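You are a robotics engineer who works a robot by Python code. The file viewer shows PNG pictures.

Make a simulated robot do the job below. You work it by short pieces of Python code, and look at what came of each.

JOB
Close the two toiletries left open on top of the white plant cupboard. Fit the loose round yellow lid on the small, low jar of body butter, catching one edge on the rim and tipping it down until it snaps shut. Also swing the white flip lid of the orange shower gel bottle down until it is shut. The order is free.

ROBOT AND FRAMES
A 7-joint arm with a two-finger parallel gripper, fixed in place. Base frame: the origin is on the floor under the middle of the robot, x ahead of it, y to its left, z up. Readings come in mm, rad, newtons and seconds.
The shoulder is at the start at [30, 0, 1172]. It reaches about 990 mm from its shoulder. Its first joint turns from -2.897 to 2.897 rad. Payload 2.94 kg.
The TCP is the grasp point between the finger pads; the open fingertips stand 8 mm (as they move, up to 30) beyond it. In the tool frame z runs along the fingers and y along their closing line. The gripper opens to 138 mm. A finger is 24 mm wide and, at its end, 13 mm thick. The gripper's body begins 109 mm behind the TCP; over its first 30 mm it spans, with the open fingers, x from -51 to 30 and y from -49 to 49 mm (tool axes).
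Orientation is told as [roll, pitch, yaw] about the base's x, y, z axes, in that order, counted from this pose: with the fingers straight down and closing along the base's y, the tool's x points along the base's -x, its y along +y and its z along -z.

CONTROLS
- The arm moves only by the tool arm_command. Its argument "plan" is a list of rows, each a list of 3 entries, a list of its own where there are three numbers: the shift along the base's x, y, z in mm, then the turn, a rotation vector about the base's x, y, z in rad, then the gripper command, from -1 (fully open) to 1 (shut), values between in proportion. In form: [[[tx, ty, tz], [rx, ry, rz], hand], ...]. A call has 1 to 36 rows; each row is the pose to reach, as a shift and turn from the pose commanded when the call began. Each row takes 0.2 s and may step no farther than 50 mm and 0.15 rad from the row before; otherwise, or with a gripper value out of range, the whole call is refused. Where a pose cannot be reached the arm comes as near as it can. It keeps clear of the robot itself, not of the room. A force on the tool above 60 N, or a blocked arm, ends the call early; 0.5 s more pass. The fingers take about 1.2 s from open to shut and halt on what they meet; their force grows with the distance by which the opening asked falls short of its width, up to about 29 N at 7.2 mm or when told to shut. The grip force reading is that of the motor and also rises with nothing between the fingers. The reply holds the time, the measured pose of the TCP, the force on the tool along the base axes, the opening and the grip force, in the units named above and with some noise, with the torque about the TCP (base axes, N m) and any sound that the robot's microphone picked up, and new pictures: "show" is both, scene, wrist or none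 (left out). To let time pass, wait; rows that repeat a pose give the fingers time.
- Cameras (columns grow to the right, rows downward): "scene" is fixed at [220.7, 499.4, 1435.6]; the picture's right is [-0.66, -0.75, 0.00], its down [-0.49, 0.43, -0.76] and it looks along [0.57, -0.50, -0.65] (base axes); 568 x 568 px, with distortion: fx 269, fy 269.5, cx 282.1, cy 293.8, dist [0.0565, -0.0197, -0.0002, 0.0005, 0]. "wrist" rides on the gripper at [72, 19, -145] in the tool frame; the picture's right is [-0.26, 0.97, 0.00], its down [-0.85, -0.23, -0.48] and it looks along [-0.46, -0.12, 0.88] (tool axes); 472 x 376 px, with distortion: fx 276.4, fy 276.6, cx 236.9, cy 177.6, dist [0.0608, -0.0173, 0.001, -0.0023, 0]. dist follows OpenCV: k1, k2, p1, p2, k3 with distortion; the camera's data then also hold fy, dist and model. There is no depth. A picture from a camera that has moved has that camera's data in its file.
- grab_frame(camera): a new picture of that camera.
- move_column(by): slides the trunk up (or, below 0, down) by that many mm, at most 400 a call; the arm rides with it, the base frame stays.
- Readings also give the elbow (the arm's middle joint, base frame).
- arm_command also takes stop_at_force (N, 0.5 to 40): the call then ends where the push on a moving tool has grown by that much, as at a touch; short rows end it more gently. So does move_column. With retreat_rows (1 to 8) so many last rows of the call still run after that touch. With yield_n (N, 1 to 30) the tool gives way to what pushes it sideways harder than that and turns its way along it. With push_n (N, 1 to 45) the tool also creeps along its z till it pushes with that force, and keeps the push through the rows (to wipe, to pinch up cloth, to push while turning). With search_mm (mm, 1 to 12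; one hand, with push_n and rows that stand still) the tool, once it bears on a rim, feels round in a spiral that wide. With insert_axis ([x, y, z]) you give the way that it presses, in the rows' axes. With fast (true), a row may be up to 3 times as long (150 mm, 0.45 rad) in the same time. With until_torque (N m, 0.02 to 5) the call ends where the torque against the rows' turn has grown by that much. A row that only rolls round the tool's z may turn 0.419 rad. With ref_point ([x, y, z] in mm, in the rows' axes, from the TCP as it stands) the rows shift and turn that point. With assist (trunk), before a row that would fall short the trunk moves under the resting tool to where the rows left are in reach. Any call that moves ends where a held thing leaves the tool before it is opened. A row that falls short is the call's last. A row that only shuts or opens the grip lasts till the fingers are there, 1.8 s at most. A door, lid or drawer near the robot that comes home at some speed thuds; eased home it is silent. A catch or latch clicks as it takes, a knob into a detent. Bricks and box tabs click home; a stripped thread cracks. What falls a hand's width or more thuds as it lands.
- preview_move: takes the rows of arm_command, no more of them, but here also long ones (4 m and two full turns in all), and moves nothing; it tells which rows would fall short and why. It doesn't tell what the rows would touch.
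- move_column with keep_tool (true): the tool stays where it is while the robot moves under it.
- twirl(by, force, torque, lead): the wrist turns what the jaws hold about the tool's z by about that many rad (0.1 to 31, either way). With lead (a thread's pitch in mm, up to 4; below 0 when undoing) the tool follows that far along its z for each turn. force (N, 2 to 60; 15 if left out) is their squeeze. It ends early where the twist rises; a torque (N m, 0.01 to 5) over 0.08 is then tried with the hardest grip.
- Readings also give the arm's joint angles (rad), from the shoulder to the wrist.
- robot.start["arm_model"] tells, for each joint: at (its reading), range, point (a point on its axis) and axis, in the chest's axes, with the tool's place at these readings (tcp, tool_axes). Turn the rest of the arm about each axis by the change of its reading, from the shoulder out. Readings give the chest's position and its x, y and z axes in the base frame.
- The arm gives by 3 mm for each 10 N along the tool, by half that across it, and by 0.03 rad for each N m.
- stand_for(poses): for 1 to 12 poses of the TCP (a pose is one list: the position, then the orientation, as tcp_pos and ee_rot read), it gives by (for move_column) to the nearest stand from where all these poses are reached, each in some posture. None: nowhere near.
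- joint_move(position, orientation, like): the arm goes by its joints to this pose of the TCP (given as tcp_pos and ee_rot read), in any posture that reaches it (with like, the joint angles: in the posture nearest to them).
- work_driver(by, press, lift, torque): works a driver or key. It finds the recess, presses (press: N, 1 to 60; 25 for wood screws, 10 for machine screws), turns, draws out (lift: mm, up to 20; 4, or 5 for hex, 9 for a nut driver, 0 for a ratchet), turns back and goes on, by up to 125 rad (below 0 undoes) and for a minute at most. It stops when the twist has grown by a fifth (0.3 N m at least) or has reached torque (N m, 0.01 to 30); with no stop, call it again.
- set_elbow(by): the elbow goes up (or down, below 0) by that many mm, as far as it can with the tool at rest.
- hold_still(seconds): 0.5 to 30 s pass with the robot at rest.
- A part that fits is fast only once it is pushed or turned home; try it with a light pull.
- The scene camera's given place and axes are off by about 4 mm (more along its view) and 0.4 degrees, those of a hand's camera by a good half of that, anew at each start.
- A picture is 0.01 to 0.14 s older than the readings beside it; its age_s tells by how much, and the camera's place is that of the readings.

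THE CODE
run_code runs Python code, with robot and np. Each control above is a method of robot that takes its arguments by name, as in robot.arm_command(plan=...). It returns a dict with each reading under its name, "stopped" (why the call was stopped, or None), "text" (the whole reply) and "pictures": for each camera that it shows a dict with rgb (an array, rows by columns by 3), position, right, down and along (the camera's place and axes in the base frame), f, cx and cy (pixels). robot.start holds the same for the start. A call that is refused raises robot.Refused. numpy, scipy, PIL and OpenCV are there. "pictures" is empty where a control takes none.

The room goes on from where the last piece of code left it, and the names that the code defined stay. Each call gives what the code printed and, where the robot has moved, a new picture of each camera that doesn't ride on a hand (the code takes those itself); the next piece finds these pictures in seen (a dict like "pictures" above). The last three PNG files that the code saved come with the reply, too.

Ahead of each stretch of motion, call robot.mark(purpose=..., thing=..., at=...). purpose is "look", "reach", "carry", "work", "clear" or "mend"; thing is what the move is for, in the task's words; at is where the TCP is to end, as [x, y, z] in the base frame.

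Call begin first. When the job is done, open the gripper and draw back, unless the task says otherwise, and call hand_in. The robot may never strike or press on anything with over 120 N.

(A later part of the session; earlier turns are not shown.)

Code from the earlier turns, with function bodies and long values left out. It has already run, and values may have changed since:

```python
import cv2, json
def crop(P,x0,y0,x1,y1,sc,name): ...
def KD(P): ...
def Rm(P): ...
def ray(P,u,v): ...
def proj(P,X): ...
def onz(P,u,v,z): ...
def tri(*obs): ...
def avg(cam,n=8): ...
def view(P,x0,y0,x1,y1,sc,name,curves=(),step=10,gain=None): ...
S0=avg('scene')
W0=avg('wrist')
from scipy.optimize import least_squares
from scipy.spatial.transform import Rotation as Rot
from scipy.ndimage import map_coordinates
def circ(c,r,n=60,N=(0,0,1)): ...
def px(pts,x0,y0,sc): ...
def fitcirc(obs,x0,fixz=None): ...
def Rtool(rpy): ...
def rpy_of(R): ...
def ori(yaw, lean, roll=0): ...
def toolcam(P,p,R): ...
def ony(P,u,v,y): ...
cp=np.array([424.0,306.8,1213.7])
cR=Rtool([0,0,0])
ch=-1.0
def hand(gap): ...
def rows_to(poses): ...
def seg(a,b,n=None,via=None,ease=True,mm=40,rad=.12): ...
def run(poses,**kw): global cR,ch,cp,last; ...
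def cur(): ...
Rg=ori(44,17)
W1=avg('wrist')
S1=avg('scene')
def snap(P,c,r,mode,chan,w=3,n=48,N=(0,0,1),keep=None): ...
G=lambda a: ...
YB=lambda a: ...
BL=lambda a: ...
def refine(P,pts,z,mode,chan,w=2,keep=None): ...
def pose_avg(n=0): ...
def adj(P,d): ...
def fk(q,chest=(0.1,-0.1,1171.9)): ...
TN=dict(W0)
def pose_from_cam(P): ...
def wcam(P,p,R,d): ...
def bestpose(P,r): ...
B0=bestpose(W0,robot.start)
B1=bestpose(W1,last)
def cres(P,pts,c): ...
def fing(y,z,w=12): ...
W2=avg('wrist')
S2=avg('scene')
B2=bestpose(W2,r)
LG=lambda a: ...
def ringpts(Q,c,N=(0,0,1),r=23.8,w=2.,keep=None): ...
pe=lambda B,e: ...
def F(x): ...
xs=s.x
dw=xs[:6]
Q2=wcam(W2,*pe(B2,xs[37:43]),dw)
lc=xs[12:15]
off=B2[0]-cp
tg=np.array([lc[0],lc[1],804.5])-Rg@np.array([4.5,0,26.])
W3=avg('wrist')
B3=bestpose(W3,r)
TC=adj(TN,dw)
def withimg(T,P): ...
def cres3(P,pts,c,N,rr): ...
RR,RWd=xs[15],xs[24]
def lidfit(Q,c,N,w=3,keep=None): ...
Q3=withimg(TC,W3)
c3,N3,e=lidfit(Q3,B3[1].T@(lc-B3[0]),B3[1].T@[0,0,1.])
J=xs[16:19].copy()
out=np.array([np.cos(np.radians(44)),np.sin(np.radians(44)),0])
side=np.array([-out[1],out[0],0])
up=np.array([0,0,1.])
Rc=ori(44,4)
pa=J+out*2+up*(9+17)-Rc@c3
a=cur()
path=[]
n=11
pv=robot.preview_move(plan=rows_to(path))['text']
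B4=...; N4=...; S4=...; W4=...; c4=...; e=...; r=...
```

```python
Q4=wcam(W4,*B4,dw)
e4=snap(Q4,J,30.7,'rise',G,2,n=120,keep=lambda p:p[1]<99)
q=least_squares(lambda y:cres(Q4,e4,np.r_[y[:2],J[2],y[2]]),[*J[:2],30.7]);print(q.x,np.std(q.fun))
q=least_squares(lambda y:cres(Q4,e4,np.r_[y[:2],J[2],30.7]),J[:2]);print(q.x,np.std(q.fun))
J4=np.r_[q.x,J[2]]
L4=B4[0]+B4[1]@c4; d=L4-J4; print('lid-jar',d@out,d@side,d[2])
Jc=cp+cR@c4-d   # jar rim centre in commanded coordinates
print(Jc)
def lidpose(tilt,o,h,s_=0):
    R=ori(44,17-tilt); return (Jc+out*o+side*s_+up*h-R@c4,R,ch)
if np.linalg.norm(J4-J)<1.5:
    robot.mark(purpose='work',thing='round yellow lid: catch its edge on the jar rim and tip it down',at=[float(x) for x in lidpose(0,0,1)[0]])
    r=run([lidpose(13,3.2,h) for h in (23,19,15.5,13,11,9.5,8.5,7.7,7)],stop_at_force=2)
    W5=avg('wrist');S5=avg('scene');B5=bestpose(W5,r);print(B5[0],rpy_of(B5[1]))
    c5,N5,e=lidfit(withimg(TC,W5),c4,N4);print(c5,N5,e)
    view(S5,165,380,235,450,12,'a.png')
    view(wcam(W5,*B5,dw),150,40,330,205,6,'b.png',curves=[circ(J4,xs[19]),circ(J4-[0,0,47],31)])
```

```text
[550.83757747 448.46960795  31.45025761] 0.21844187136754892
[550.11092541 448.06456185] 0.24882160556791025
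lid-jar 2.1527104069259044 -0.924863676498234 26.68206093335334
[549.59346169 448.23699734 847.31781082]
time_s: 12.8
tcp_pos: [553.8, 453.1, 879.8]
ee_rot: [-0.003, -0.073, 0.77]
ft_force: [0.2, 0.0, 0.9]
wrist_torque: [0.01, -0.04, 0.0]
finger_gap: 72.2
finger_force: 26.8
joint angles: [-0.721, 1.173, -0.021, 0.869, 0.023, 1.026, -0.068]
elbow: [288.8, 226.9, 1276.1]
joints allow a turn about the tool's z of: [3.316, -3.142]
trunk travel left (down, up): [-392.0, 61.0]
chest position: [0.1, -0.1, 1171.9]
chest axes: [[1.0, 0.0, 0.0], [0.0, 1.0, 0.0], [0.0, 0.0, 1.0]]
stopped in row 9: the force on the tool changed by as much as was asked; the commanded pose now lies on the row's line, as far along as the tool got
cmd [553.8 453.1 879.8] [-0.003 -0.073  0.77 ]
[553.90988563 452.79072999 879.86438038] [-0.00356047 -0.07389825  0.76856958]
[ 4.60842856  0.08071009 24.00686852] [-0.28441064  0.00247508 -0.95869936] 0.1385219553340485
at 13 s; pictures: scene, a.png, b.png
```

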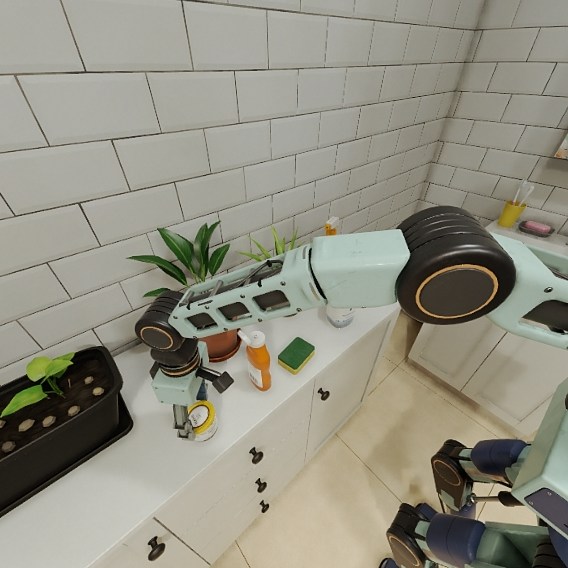

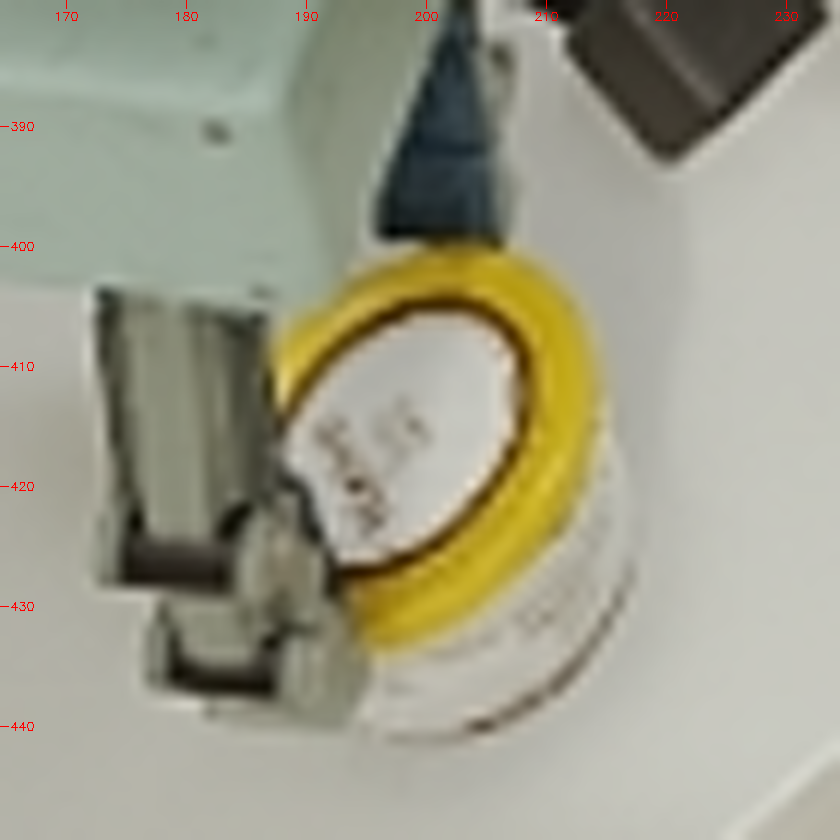

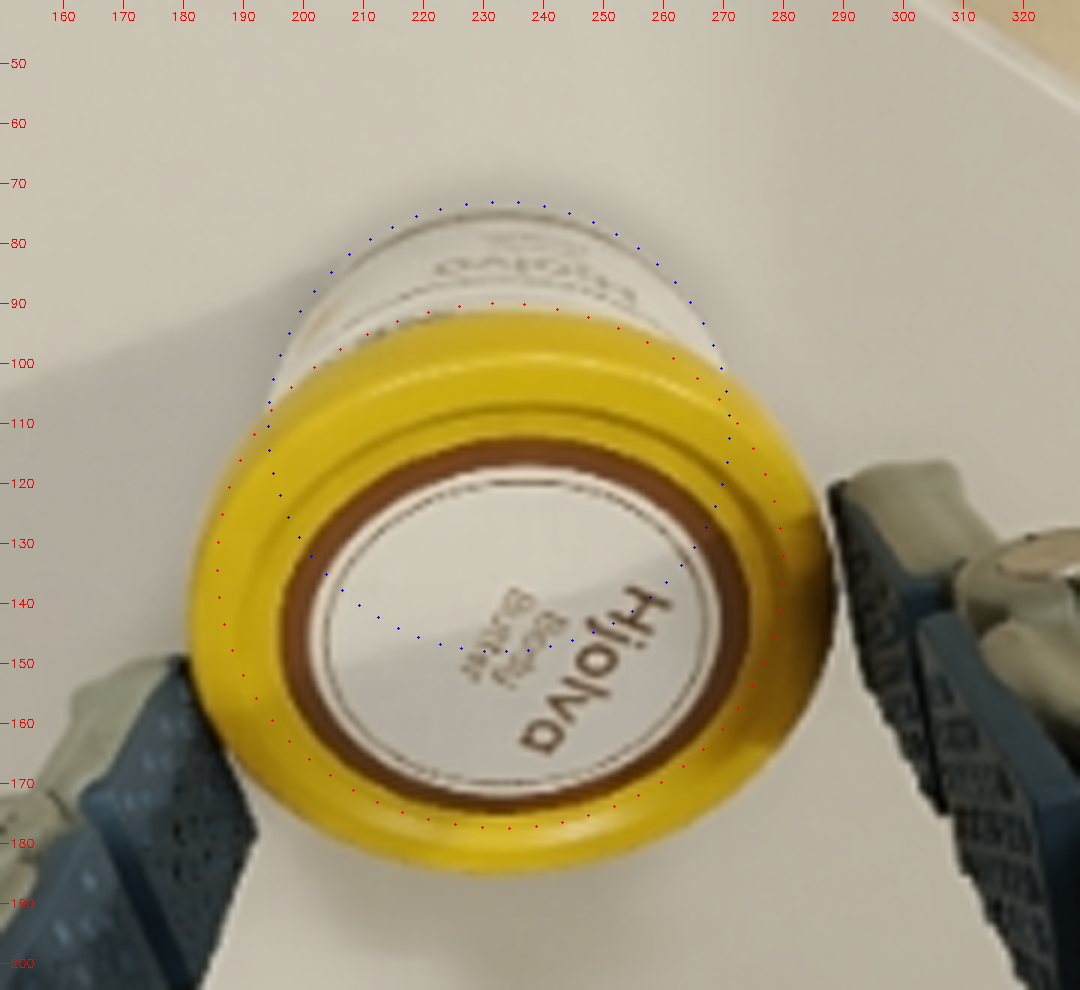

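```python
L5=B5[0]+B5[1]@c5; d=L5-J4; print('lid-jar',d@out,d@side,d[2],'tilt',np.degrees(np.arccos((B5[1]@N5)[2])))
cp,cR,_=lidpose(13,3.2,7.7)
sc=-0.7*float(d@side)
path=[lidpose(12,2.0,7.0,sc*.7)]+[lidpose(t,7.3*np.sin(np.radians(t))+.1,1.0+30.3*np.tan(np.radians(t-.5)),sc) for t in (10.5,8.5,6.5,4.5,2.5,1.3,0.5)]
r=run(path,stop_at_force=14)
W6=avg('wrist');S6=avg('scene');B6=bestpose(W6,r);print(B6[0],rpy_of(B6[1]))
c6,N6,e=lidfit(withimg(TC,W6),c5,N5);print(c6,N6,e)
L6=B6[0]+B6[1]@c6; d=L6-J4; print('lid-jar',d@out,d@side,d[2],'normal',(B6[1]@N6)@out,(B6[1]@N6)@side)
view(S6,165,380,235,450,12,'a.png')
view(wcam(W6,*B6,dw),150,40,330,205,6,'b.png',curves=[circ(J4,xs[19]),circ(J4-[0,0,47],30)])
```

```text
lid-jar 3.1924293500947742 0.7542116524756474 7.686921559260327 tilt 12.29441883131098
time_s: 14.8
tcp_pos: [549.0, 445.5, 878.0]
ee_rot: [-0.005, -0.29, 0.772]
ft_force: [-0.8, -1.0, 6.0]
wrist_torque: [-0.11, -0.01, 0.04]
finger_gap: 72.2
finger_force: 26.9
joint angles: [-0.707, 0.991, -0.003, 1.293, 0.033, 0.569, -0.091]
elbow: [274.5, 206.9, 1339.0]
joints allow a turn about the tool's z of: [3.665, -3.491]
trunk travel left (down, up): [-392.0, 61.0]
chest position: [-0.6, -0.2, 1172.8]
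chest axes: [[1.0, 0.0, 0.0007], [0.0, 1.0, 0.0006], [-0.0007, -0.0006, 1.0]]
cmd [548.4 446.2 872.6] [ 0.    -0.288  0.768]
[548.21820781 446.38910102 877.75622589] [-0.00458492 -0.28995151  0.77117465]
[ 4.31278077  0.05956758 24.09378089] [-0.37908859  0.00632949 -0.92533874] 0.15988465538850388
lid-jar 0.23057088473218387 0.06756667264890036 5.5393750777550395 normal 0.09868131452415951 0.010890789380774705
at 15 s; pictures: scene, a.png, b.png
```

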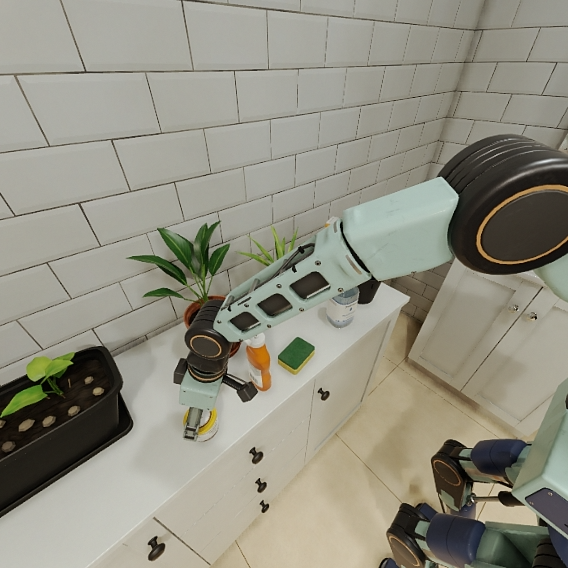

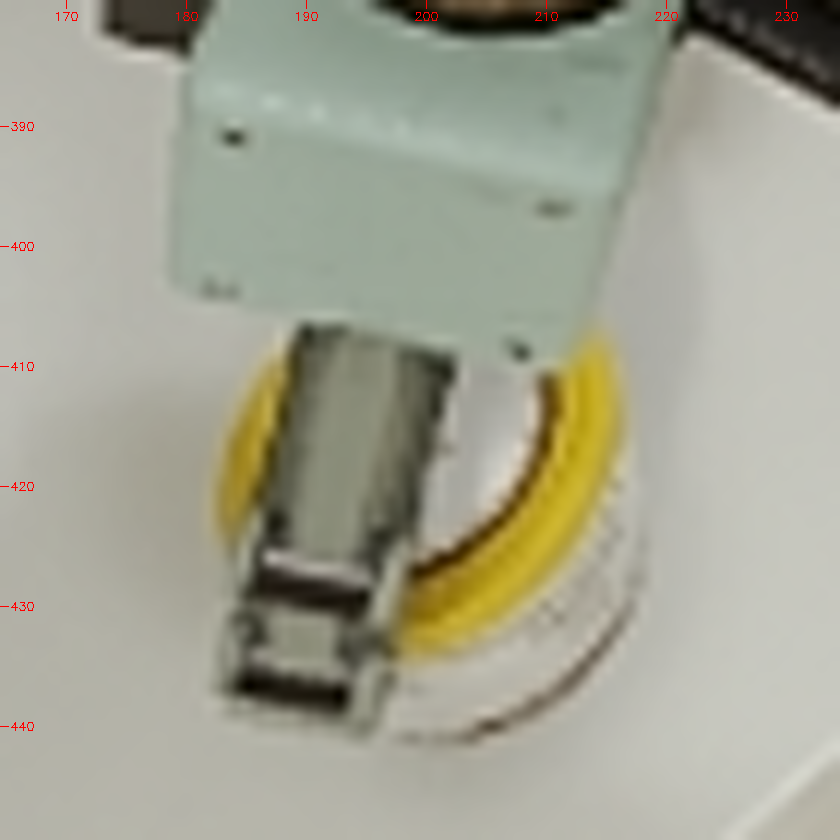

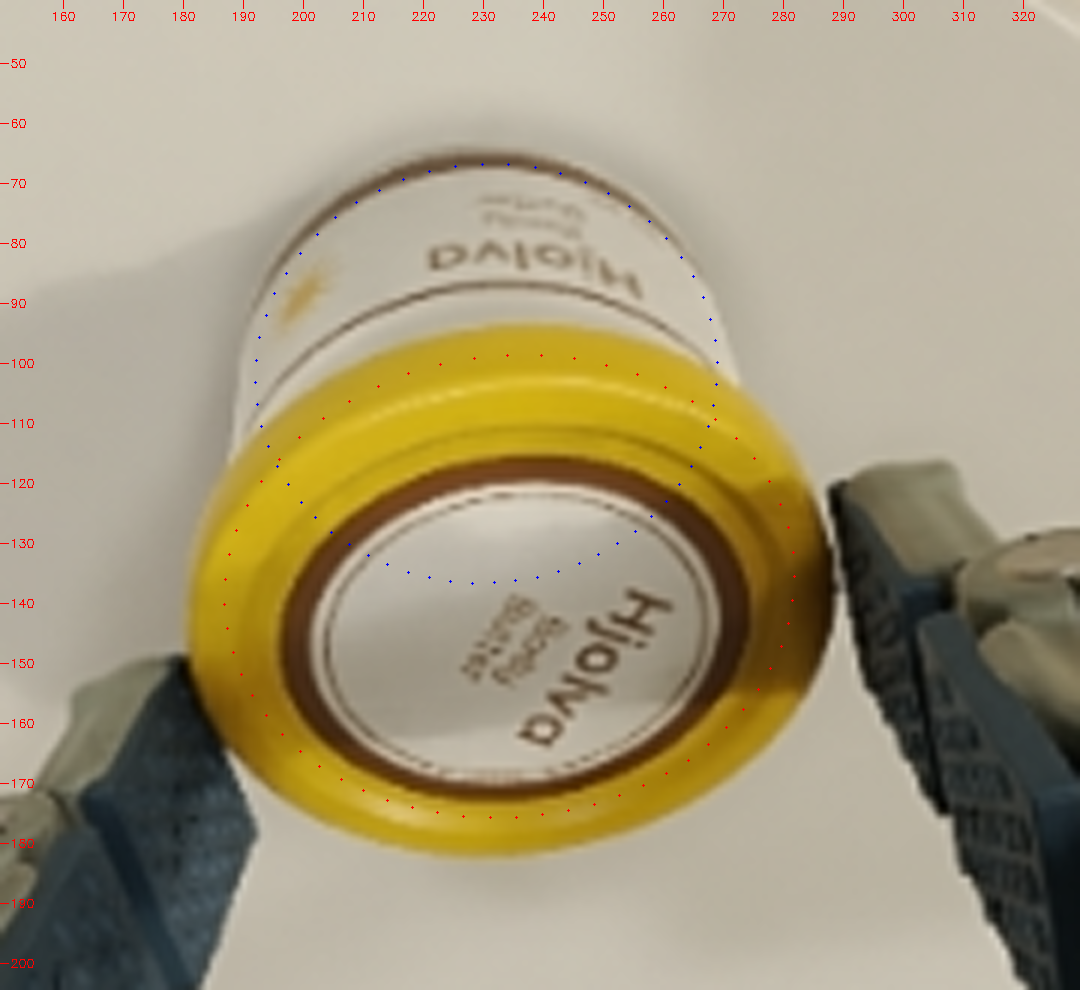

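```python
Q1=wcam(W1,*pe(B1,xs[31:37]),dw);Q5=wcam(W5,*B5,dw);Q6=wcam(W6,*B6,dw)
def snapline(P,pts,mode='min',chan=G,w=1.5,n=20):
    from scipy.interpolate import splprep,splev
    tck,_=splprep(pts.T,s=0,k=min(3,len(pts)-1));u=np.linspace(0,1,n);a=np.array(splev(u,tck)).T;t=np.array(splev(u,tck,der=1)).T
    nn=np.c_[t[:,1],-t[:,0]];nn/=np.linalg.norm(nn,axis=1)[:,None];im=chan(P['rgb'].astype(float));s=np.linspace(-w,w,41);o=[]
    for p,d in zip(a,nn):
        q=p+s[:,None]*d;v=map_coordinates(im,[q[:,1],q[:,0]],order=3)
        g={'min':-v,'max':v,'edge':abs(np.gradient(v))}[mode];o.append(q[np.argmax(g)])
    return np.array(o)
u1=snapline(W1,px([(560,22),(660,62),(760,125),(860,225)],40,0,8))
u2=snapline(W2,px([(500,18),(580,95),(650,190),(710,300)],0,0,6))
u4=snapline(W4,px([(375,282),(440,251),(520,243),(590,254),(640,277)],150,40,6),w=1)
u5=snapline(W5,px([(340,335),(420,292),(500,279),(580,286),(630,302)],150,40,6),w=1)
u6=snapline(W6,px([(265,402),(330,338),(410,297),(500,284),(600,298),(690,345)],150,40,6))
q=least_squares(lambda y:np.r_[cres(Q1,u1,np.r_[J[:2],y]),cres(Q2,u2,np.r_[J[:2],y]),cres(Q4,u4,np.r_[J4[:2],y])],[835,32]);print(q.x,np.std(q.fun));UL=q.x
for Q,u in((Q5,u5),(Q6,u6)):
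    q=least_squares(lambda y:cres(Q,u,np.r_[y,UL]),J[:2]);d=np.r_[q.x-J4[:2],0];print(d@out,d@side,np.std(q.fun))
    q=least_squares(lambda y:cres(Q,u,np.r_[y,UL[1]]),np.r_[J[:2],UL[0]]);d=np.r_[q.x[:2]-J4[:2],0];print('  free z',d@out,d@side,q.x[2]-UL[0],np.std(q.fun))
print(pose_from_cam(W6)[0],fk(last['joint angles'],last['chest position'])[0])
Sa=adj(S6,xs[6:12])
view(Sa,175,392,230,450,14,'a.png',curves=[circ(np.r_[J4[:2],UL[0]],UL[1]),circ(L6,RR,60,B6[1]@N6)])
view(adj(S0,xs[6:12]),175,392,230,450,14,'b.png',curves=[circ(np.r_[J4[:2],UL[0]],UL[1])])
```

```text
[836.67819231  31.08321843] 0.1846539338060088
0.2252918533263091 1.0800675104435606 0.5287587430137635
  free z -3.537539572550103 2.28954783455494 15.901366927569939 0.48996489783039987
-2.0575983573499115 -0.18263573836906302 0.11022933154270849
  free z -1.7265575118872234 -0.24640913603069473 -0.7014477087918749 0.10735156243564614
[547.74415868 447.06857301 877.75692046] [547.91046474 446.59873004 877.51175721]
at 15 s; pictures: a.png, b.png
```

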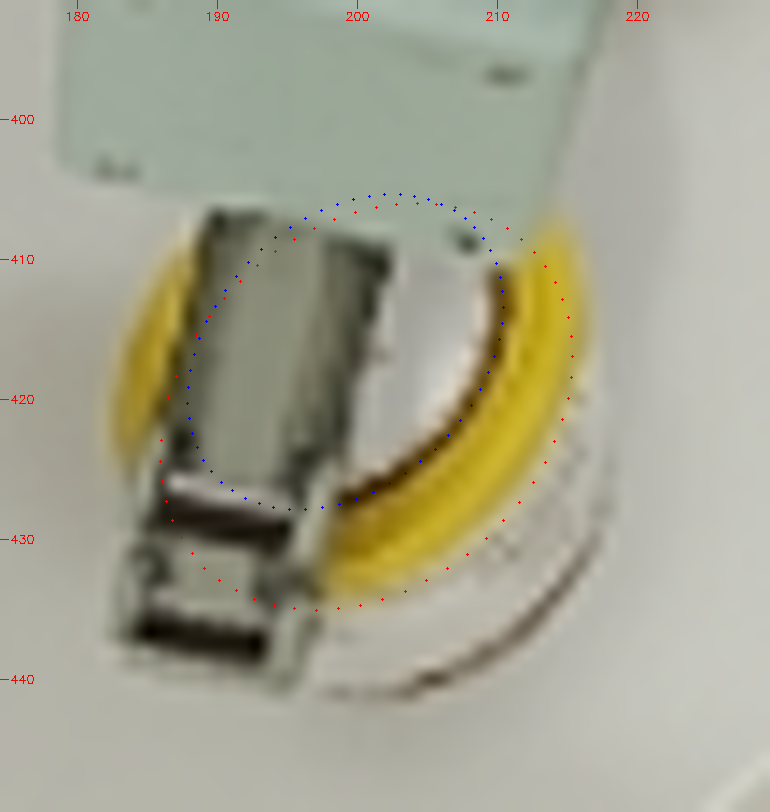

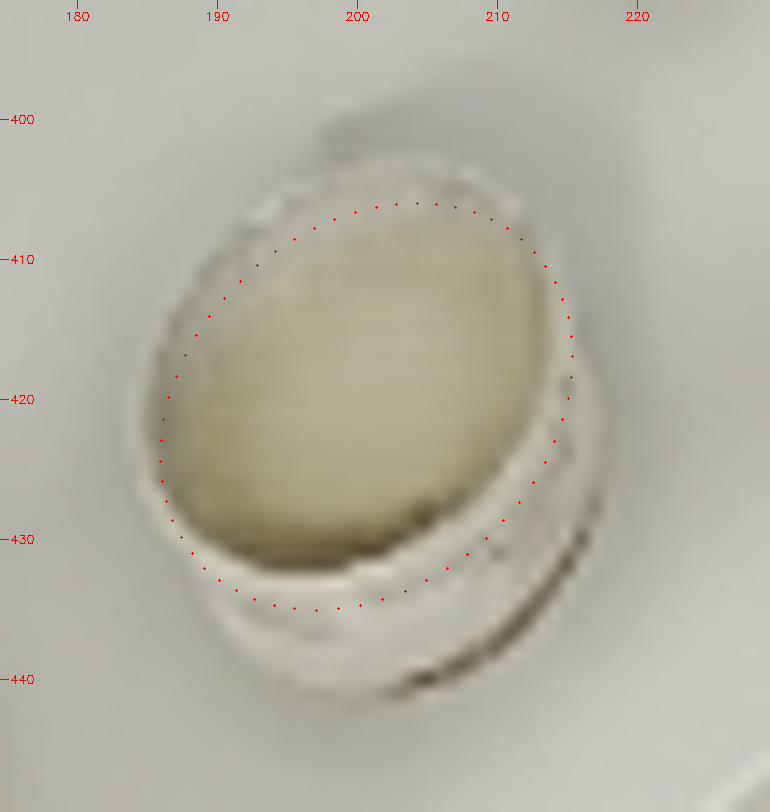

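```python
def shift(A,B,poly,chan=G):
    m=np.zeros(A['rgb'].shape[:2],np.uint8);cv2.fillPoly(m,[np.array(poly,np.int32)],1);yy,xx=np.nonzero(m)
    a=chan(A['rgb'].astype(float));b=chan(B['rgb'].astype(float))
    hp=lambda i:i-cv2.GaussianBlur(i,(0,0),1.5);a=hp(a);b=hp(b)
    from scipy.ndimage import spline_filter
    bf=spline_filter(b)
    q=least_squares(lambda y:map_coordinates(bf,[yy+y[1],xx+y[0]],order=3,prefilter=False)*y[2]-a[yy,xx],[.01,.01,1],loss='soft_l1',f_scale=2)
    return q.x.round(2)
poly=[(200,438),(208,433),(213,426),(217,423),(219,430),(212,439),(202,443)]
for S_ in (S1,S2,S4,S5,S6): print(shift(S0,S_,poly))
b=np.r_[J[:2],805];print('per mm out',proj(Sa,b+out)-proj(Sa,b),'side',proj(Sa,b+side)-proj(Sa,b))
```

```text
[-0.01  0.    0.99]
[-0.    0.01  0.95]
[-0.01  0.01  0.98]
[-0.04 -0.13  0.99]
[ 0.85 -0.08  0.92]
per mm out [[-0.43453037 -0.0330486 ]] side [[-0.13948977  0.45919538]]
at 15 s; pictures: none, as the robot has not moved
```

```python
J6=J4-out*1.95-side*.25
Lc=cp+cR@c6
def lp(lean,o,h,s_=0):
    R=ori(44,lean); return (Lc+out*o+side*s_+up*h-R@c6,R,ch)
def state(r,name='b.png'):
    global Wn,Sn,Bn,cn,Nn,Ln,Qn
    Wn=avg('wrist');Sn=avg('scene');Bn=bestpose(Wn,r);print(Bn[0].round(1),rpy_of(Bn[1]).round(3))
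    cn,Nn,e=lidfit(withimg(TC,Wn),cn,Nn);print('in hand',cn.round(2),Nn.round(3),round(e,2))
    sh=shift(S0,Sn,poly);m=np.linalg.solve(np.array([[-.4345,-.1395],[-.033,.459]]),sh[:2]);print('jar moved',m.round(2))
    Ln=Bn[0]+Bn[1]@cn;d=Ln-J4-out*m[0]-side*m[1];N=Bn[1]@Nn
    print('lid-jar',np.round([d@out,d@side,d[2]],2),'tilt',np.degrees([N@out,N@side]).round(1))
    Qn=wcam(Wn,*Bn,dw);view(Qn,150,40,330,205,6,name)
cn,Nn=c6,N6
r=run([lp(16.5,0,3.5),lp(16.5,-.3,5.6),lp(16.5,-1.6,5.6),lp(16.5,-2.5,5.2),lp(17,-2.6,3.8),lp(18,-2.7,2.4),lp(19,-2.8,1.0),lp(20,-2.9,-.5)],stop_at_force=14)
state(r)
```

```text
time_s: 16.7
tcp_pos: [545.0, 443.2, 875.7]
ee_rot: [0.005, -0.356, 0.771]
ft_force: [0.5, 1.7, 4.4]
wrist_torque: [0.11, -0.07, 0.04]
finger_gap: 72.2
finger_force: 26.2
joint angles: [-0.688, 0.951, 0.016, 1.403, 0.042, 0.433, -0.108]
elbow: [270.4, 196.1, 1351.1]
joints allow a turn about the tool's z of: [3.84, -3.665]
trunk travel left (down, up): [-392.0, 61.0]
chest position: [-0.4, -0.0, 1172.8]
chest axes: [[1.0, 0.0, 0.0004], [0.0, 1.0, 0.0003], [-0.0004, -0.0003, 1.0]]
cmd [545.2 443.2 871.9] [ 0.    -0.349  0.768]
[545.1 443.5 875.8] [ 0.005 -0.356  0.768]
in hand [ 4.29  0.05 24.13] [-0.377  0.006 -0.926] 0.16
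jar moved [-3.51 -0.12]
lid-jar [1.11 0.48 3.79] tilt [1.8 0.1]
at 17 s; pictures: scene, b.png
```

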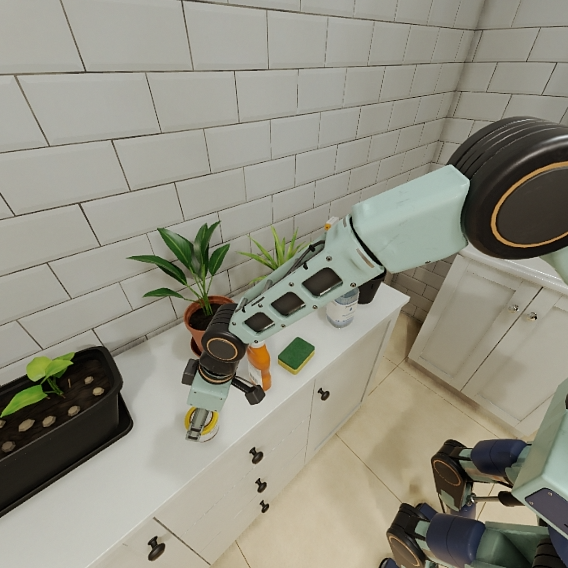

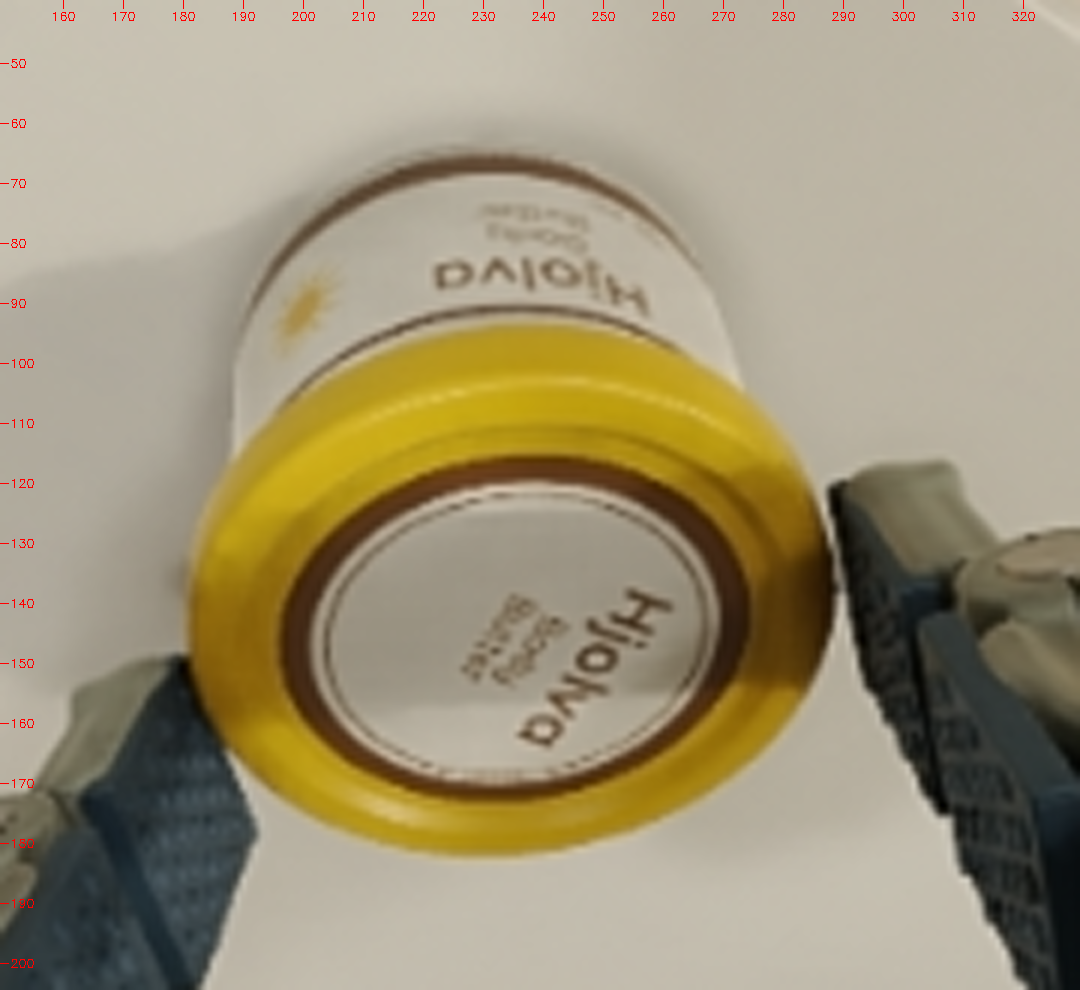

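```python
r=run([lp(20.5,-2.95,-2),lp(21,-3,-3.5),lp(21.5,-3,-5),lp(21.7,-3,-6.5),lp(21.7,-3,-8),lp(21.7,-3,-9)],stop_at_force=22)
state(r)
```

```text
time_s: 18.2
tcp_pos: [545.7, 442.7, 873.9]
ee_rot: [0.003, -0.386, 0.768]
ft_force: [-2.7, -1.9, 16.6]
wrist_torque: [0.05, 0.16, 0.02]
finger_gap: 72.2
finger_force: 26.9
joint angles: [-0.684, 0.948, 0.019, 1.431, 0.042, 0.38, -0.112]
elbow: [270.1, 197.2, 1354.4]
joints allow a turn about the tool's z of: [3.84, -3.665]
trunk travel left (down, up): [-392.0, 61.0]
chest position: [-1.7, -0.2, 1171.6]
chest axes: [[1.0, 0.0, 0.0017], [0.0, 1.0, 0.0014], [-0.0017, -0.0014, 1.0]]
heard: snap
cmd [544.6 442.6 863.3] [ 0.    -0.379  0.768]
[545.7 442.7 873.5] [ 0.004 -0.386  0.767]
in hand [ 4.31  0.05 24.08] [-0.375  0.005 -0.927] 0.15
jar moved [-2.86 -0.21]
lid-jar [ 1.03 -0.39  1.72] tilt [-0.1  0.1]
at 18 s; pictures: scene, b.png
```

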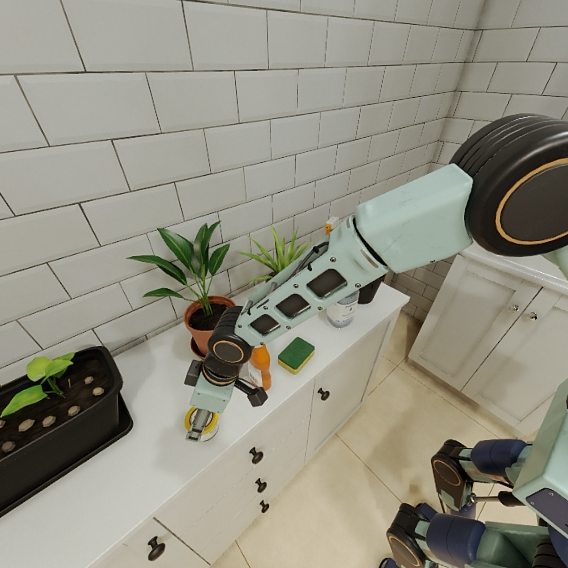

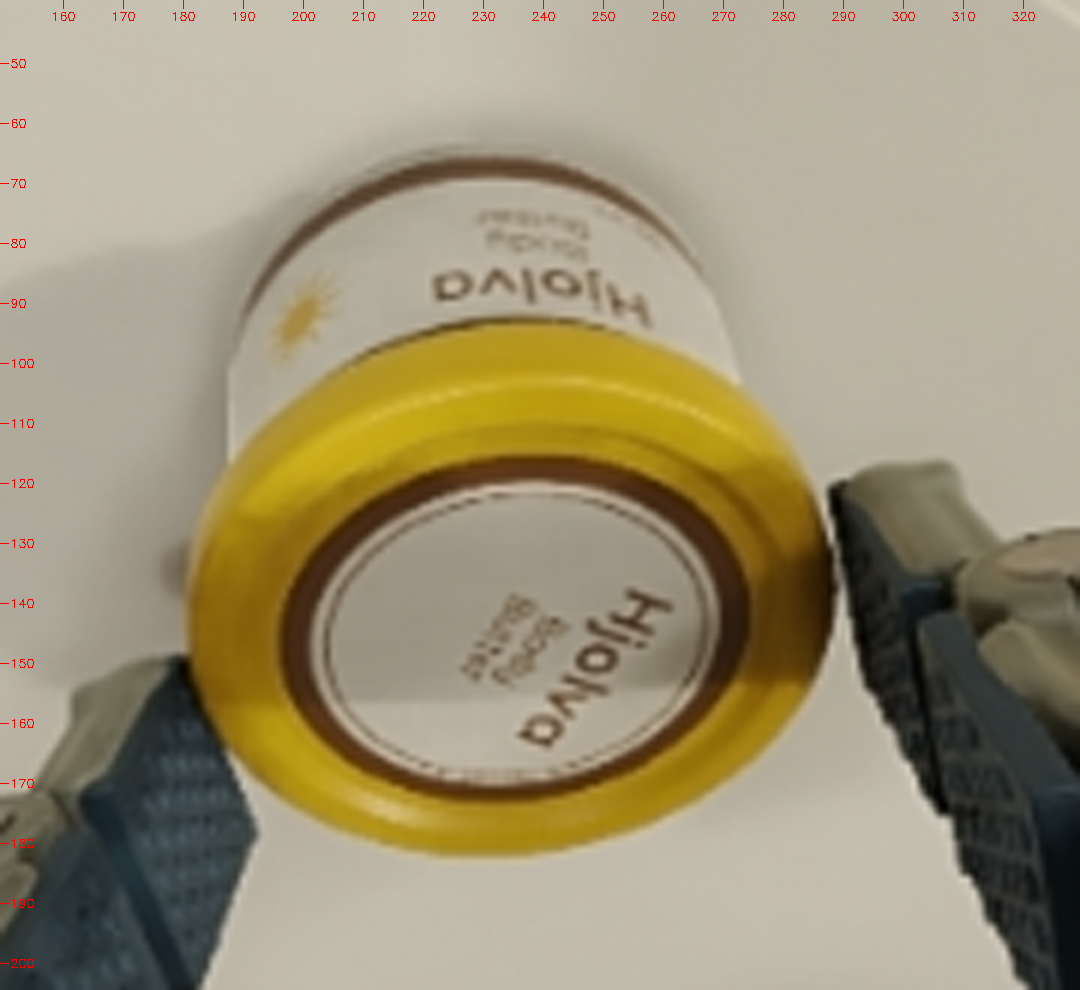

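```python
W7,S7,B7=Wn,Sn,Bn
robot.mark(purpose='work',thing='round yellow lid: check with a light pull',at=[545.,443.,877.])
base=cp.copy()
def zp(z,h=None): return (np.r_[base[:2]+[.5,.1],z],cR,ch if h is None else h)
r=run([zp(867),zp(871.5),zp(875),zp(877.5)],stop_at_force=None) if False else run([zp(867),zp(871.5),zp(875),zp(877.5)])
state(r)
print('jar label in hand camera moved (px)',shift(W7,Wn,[(195,100),(195,84),(212,68),(232,64),(250,69),(262,84),(258,92),(235,90),(215,93)]))
```

```text
time_s: 19.5
tcp_pos: [545.4, 442.3, 877.0]
ee_rot: [-0.001, -0.377, 0.772]
ft_force: [-0.2, 0.6, -1.5]
wrist_torque: [-0.02, 0.04, 0.01]
finger_gap: 72.2
finger_force: 26.5
joint angles: [-0.691, 0.937, 0.012, 1.433, 0.038, 0.396, -0.105]
elbow: [266.3, 197.9, 1355.7]
joints allow a turn about the tool's z of: [3.84, -3.665]
trunk travel left (down, up): [-392.0, 61.0]
chest position: [0.5, 1.3, 1171.1]
chest axes: [[1.0, 0.0, -0.0002], [0.0, 1.0, -0.0002], [0.0002, 0.0002, 1.0]]
cmd [545.1 442.7 877.5] [ 0.    -0.379  0.768]
[545.7 442.3 877.3] [-0.001 -0.377  0.769]
in hand [ 4.32  0.05 24.08] [-0.372  0.005 -0.928] 0.15
jar moved [-1.97 -2.1 ]
lid-jar [-0.42  1.05  5.47] tilt [0.2 0.4]
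jar label in hand camera moved (px) [-0.01  0.05  0.97]
at 20 s; pictures: scene, b.png
```

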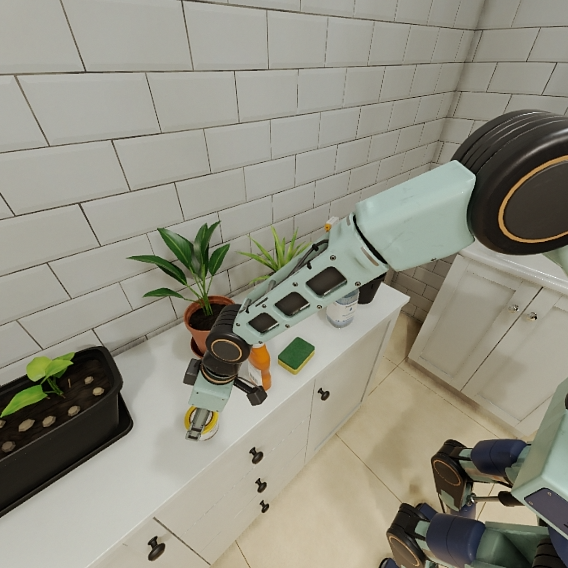

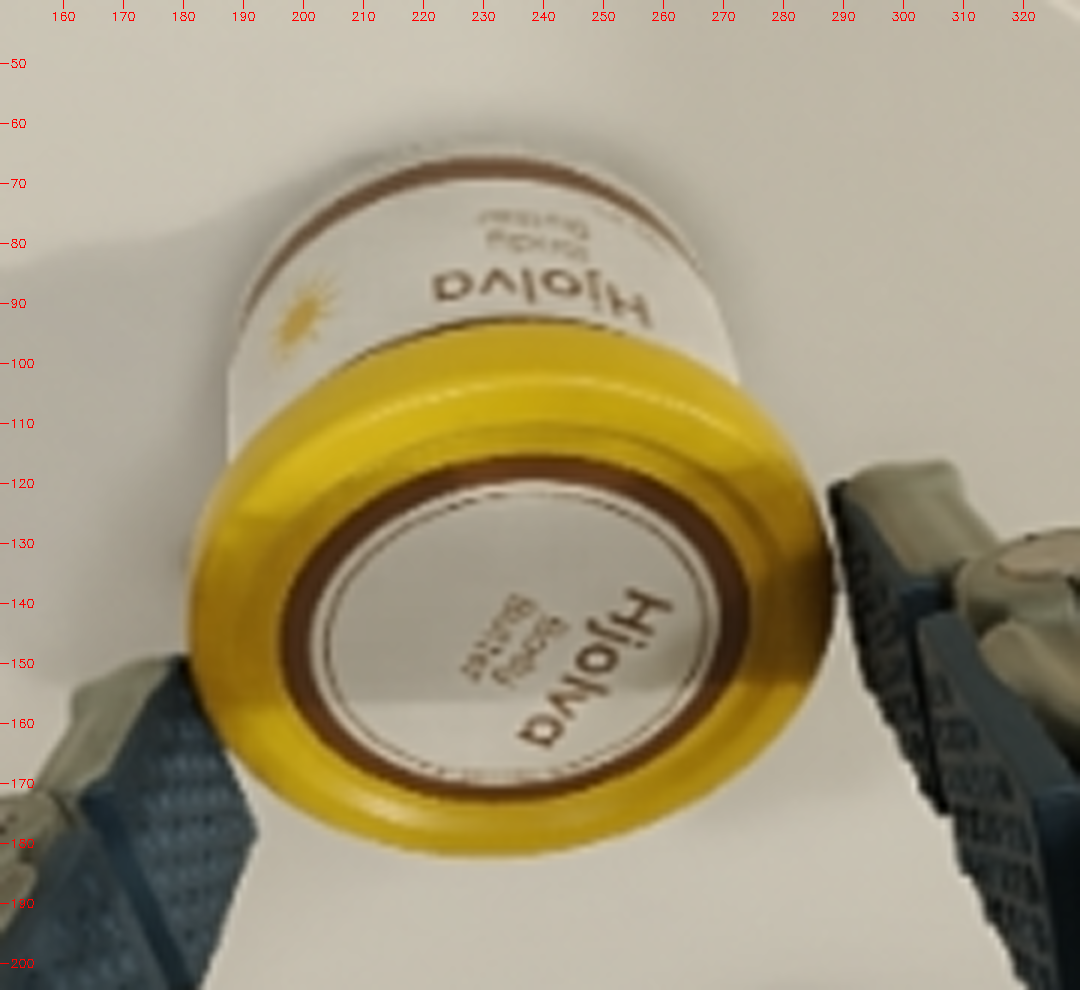

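```python
Q0=wcam(W0,*pe(B0,xs[25:31]),dw);Sa0=adj(S0,xs[6:12])
sp,_=tri((Sa0,*px([(314,206)],225,315,10)[0]),(Q0,*px([(321,731)],215,115,11)[0]));print(sp,_)
def flip(cx,cy,zt,rc,az,ang,th,ho=0,hz=0):
    u=np.array([np.cos(np.radians(az)),np.sin(np.radians(az)),0]) # centre -> hinge
    C=np.array([cx,cy,zt]);H=C+u*(rc+ho)+up*hz;a=np.radians(ang)
    e=-u*np.cos(a)+up*np.sin(a);n=u*np.sin(a)+up*np.cos(a)
    c0=H+e*(rc+ho)-n*hz
    return dict(C=C,H=H,u=u,e=e,n=n,c0=c0,curves=[circ(C,rc),circ(c0,rc,60,n),circ(c0+n*th,rc,60,n),circ(C-up*12,rc)])
M=flip(sp[0],sp[1],sp[2]-4,19.3,90,115,8)
view(Q0,222,155,282,205,16,'a.png',curves=M['curves'])
view(Sa0,228,320,275,360,20,'b.png',curves=M['curves'])
view(Sa0,228,320,275,360,20,'c.png',gain=(140,230))
```

```text
[560.9 279.5 977.3] [0.3, 0.3]
at 20 s; pictures: a.png, b.png, c.png
```

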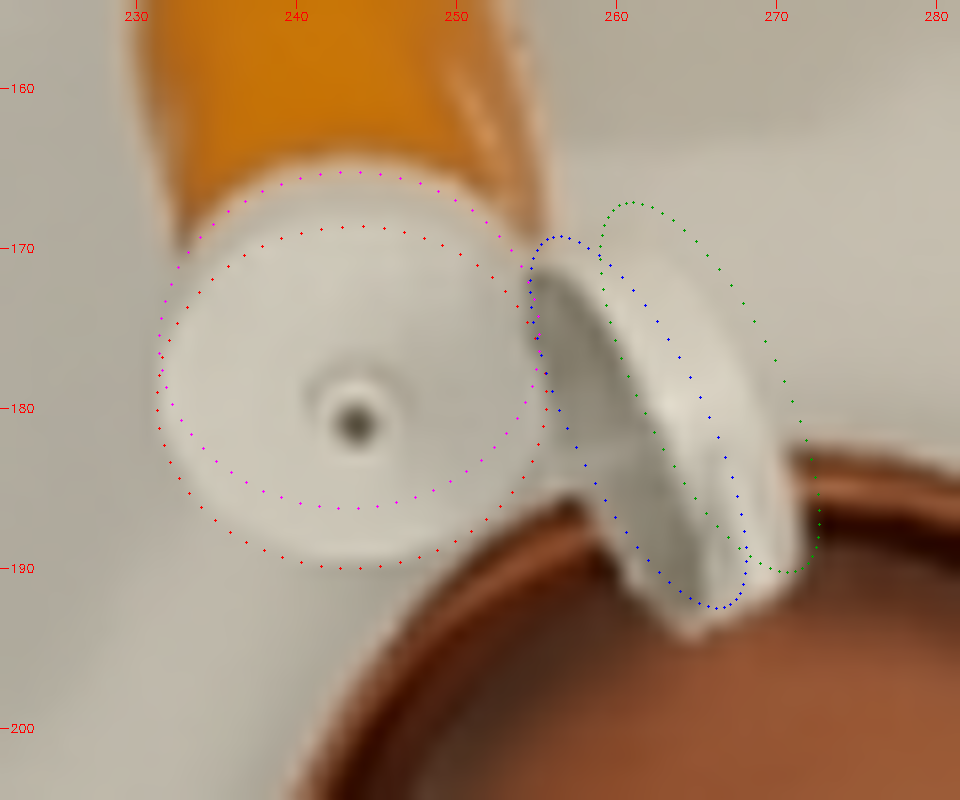

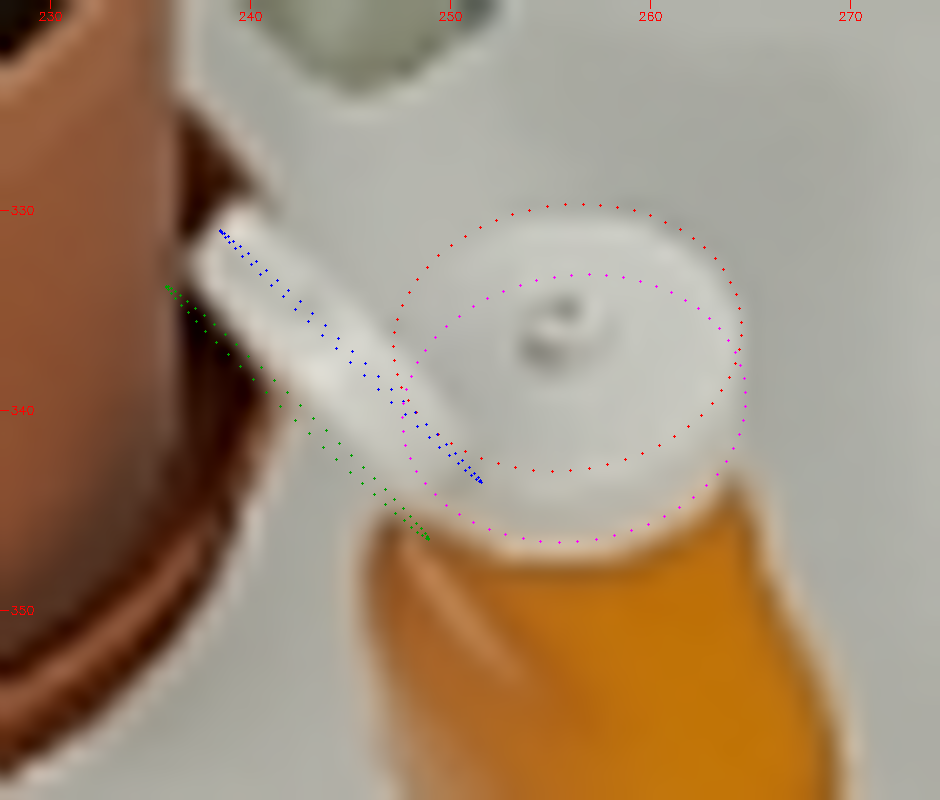

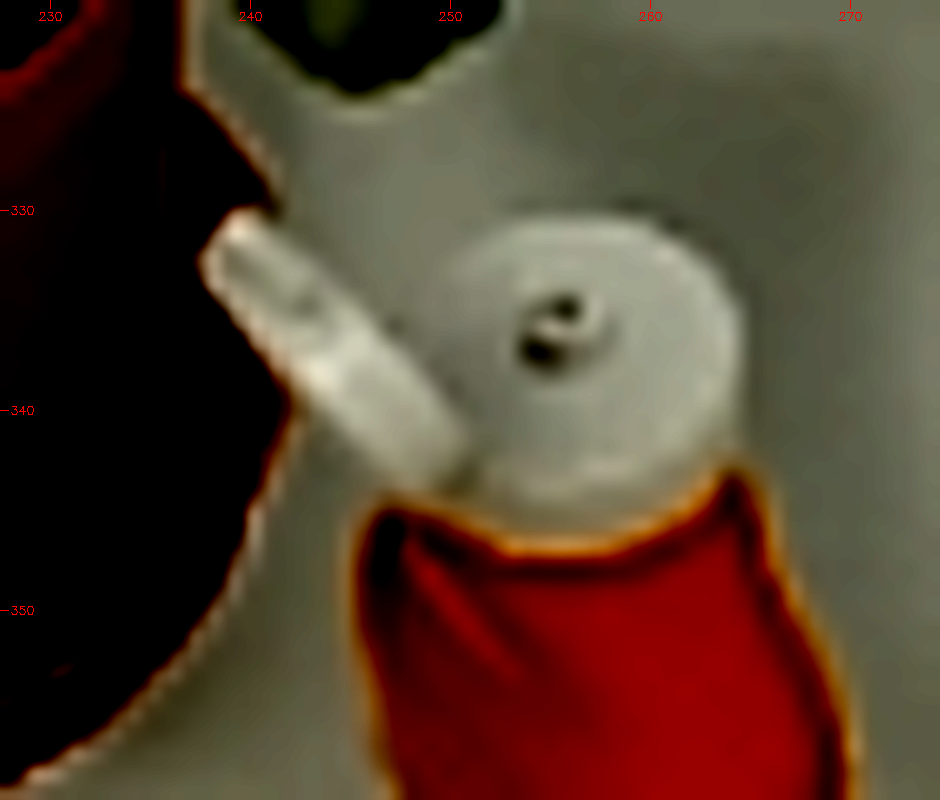

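```python
M=flip(sp[0],sp[1],sp[2]-4,19.1,88,112,7.5)
EDGE=np.array([0,-13,28.5])
Rb=ori(-2,0,-24)
pb=M['H']+29*M['e']+7.5*M['n']+np.array([.5,14,-2])-Rb@EDGE
pa_=zp(873.0)[0]; pl=pa_-cR[:,2]*30
a=(pa_,cR.copy(),hand(88))
rv=Rot.from_matrix(Rb@a[1].T).as_rotvec();n=15;path=[]
for i in range(1,n+1):
    t=i/n;s_=t*t*(3-2*t)
    c1=pa_+[-10,-8,80];c2=pb+[-8,55,0]
    p=(1-s_)**3*pa_+3*s_*(1-s_)**2*c1+3*s_*s_*(1-s_)*c2+s_**3*pb
    k=np.clip((t-.1)/.9,0,1);k=k*k*(3-2*k)
    g=88*(1-np.clip((i-4)/5,0,1))
    path.append((p,Rot.from_rotvec(rv*k).as_matrix()@a[1],hand(g)))
    tips=p+fing(g/2+13,28)@path[-1][1].T;print(i,p.round(),round(g),tips.min(0).round())
pv=robot.preview_move(plan=rows_to(path))['text'];print(pv)
if 'every row' in pv:
    robot.mark(purpose='clear',thing='jar of body butter',at=[float(x) for x in pa_])
    r=run([zp(875),zp(873.0),zp(873.0,hand(88))])
    robot.mark(purpose='reach',thing='white flip lid of the shower gel bottle',at=[float(x) for x in pb])
    r=run(path)
    W8=avg('wrist');S8=avg('scene');B8=bestpose(W8,r);print(B8[0],rpy_of(B8[1]))
    Q8=wcam(W8,*B8,dw)
    view(Q8,0,0,472,376,2,'a.png',step=50)
    view(Q8,110,90,280,220,6,'b.png',curves=M['curves'])
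    view(S8,170,290,310,450,6,'c.png')
```

```text
1 [545. 442. 876.] 88 [505. 401. 846.]
2 [544. 441. 885.] 88 [504. 400. 854.]
3 [543. 440. 897.] 88 [504. 396. 866.]
4 [542. 437. 913.] 88 [505. 391. 882.]
5 [543. 433. 931.] 70 [513. 391. 899.]
6 [544. 427. 949.] 53 [521. 389. 916.]
7 [546. 420. 967.] 35 [529. 387. 933.]
8 [549. 411. 982.] 18 [536. 384. 949.]
9 [552. 402. 995.] 0 [542. 381. 963.]
10 [ 556.  391. 1004.] 0 [545. 369. 973.]
11 [ 558.  380. 1011.] 0 [547. 358. 979.]
12 [ 561.  370. 1014.] 0 [549. 347. 983.]
13 [ 562.  362. 1016.] 0 [551. 339. 985.]
14 [ 563.  356. 1016.] 0 [551. 333. 985.]
15 [ 564.  354. 1016.] 0 [551. 330. 985.]
every row is in reach
time_s: 20.5
tcp_pos: [544.3, 441.9, 875.1]
ee_rot: [-0.001, -0.377, 0.772]
ft_force: [-0.4, 0.0, -0.5]
wrist_torque: [-0.01, -0.01, 0.01]
finger_gap: 88.2
finger_force: 0.2
joint angles: [-0.691, 0.944, 0.014, 1.429, 0.038, 0.393, -0.106]
elbow: [269.2, 200.9, 1354.8]
joints allow a turn about the tool's z of: [3.84, -3.665]
trunk travel left (down, up): [-392.0, 61.0]
chest position: [0.3, 1.2, 1171.1]
chest axes: [[1.0, 0.0, 0.0], [0.0, 1.0, 0.0], [0.0, 0.0, 1.0]]
cmd [545.1 442.7 873. ] [ 0.    -0.379  0.768]
time_s: 23.9
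tcp_pos: [562.1, 355.7, 1017.6]
ee_rot: [-0.411, -0.002, -0.019]
ft_force: [0.1, -0.5, -0.5]
wrist_torque: [0.0, -0.03, -0.02]
finger_gap: 0.0
finger_force: 22.8
joint angles: [-0.756, 1.356, -0.459, 0.185, 0.12, 1.873, 0.635]
elbow: [300.6, 234.8, 1221.1]
joints allow a turn about the tool's z of: [2.269, -3.665]
trunk travel left (down, up): [-392.0, 61.0]
chest position: [0.2, 0.2, 1173.1]
chest axes: [[1.0, 0.0, 0.0002], [0.0, 1.0, 0.0001], [-0.0002, -0.0001, 1.0]]
cmd [ 563.5  353.8 1016.1] [-0.419  0.    -0.035]
[ 562.52203888  355.57839106 1018.08421185] [-0.41025026 -0.00257393 -0.02033543]
at 24 s; pictures: scene, a.png, b.png, c.png
```

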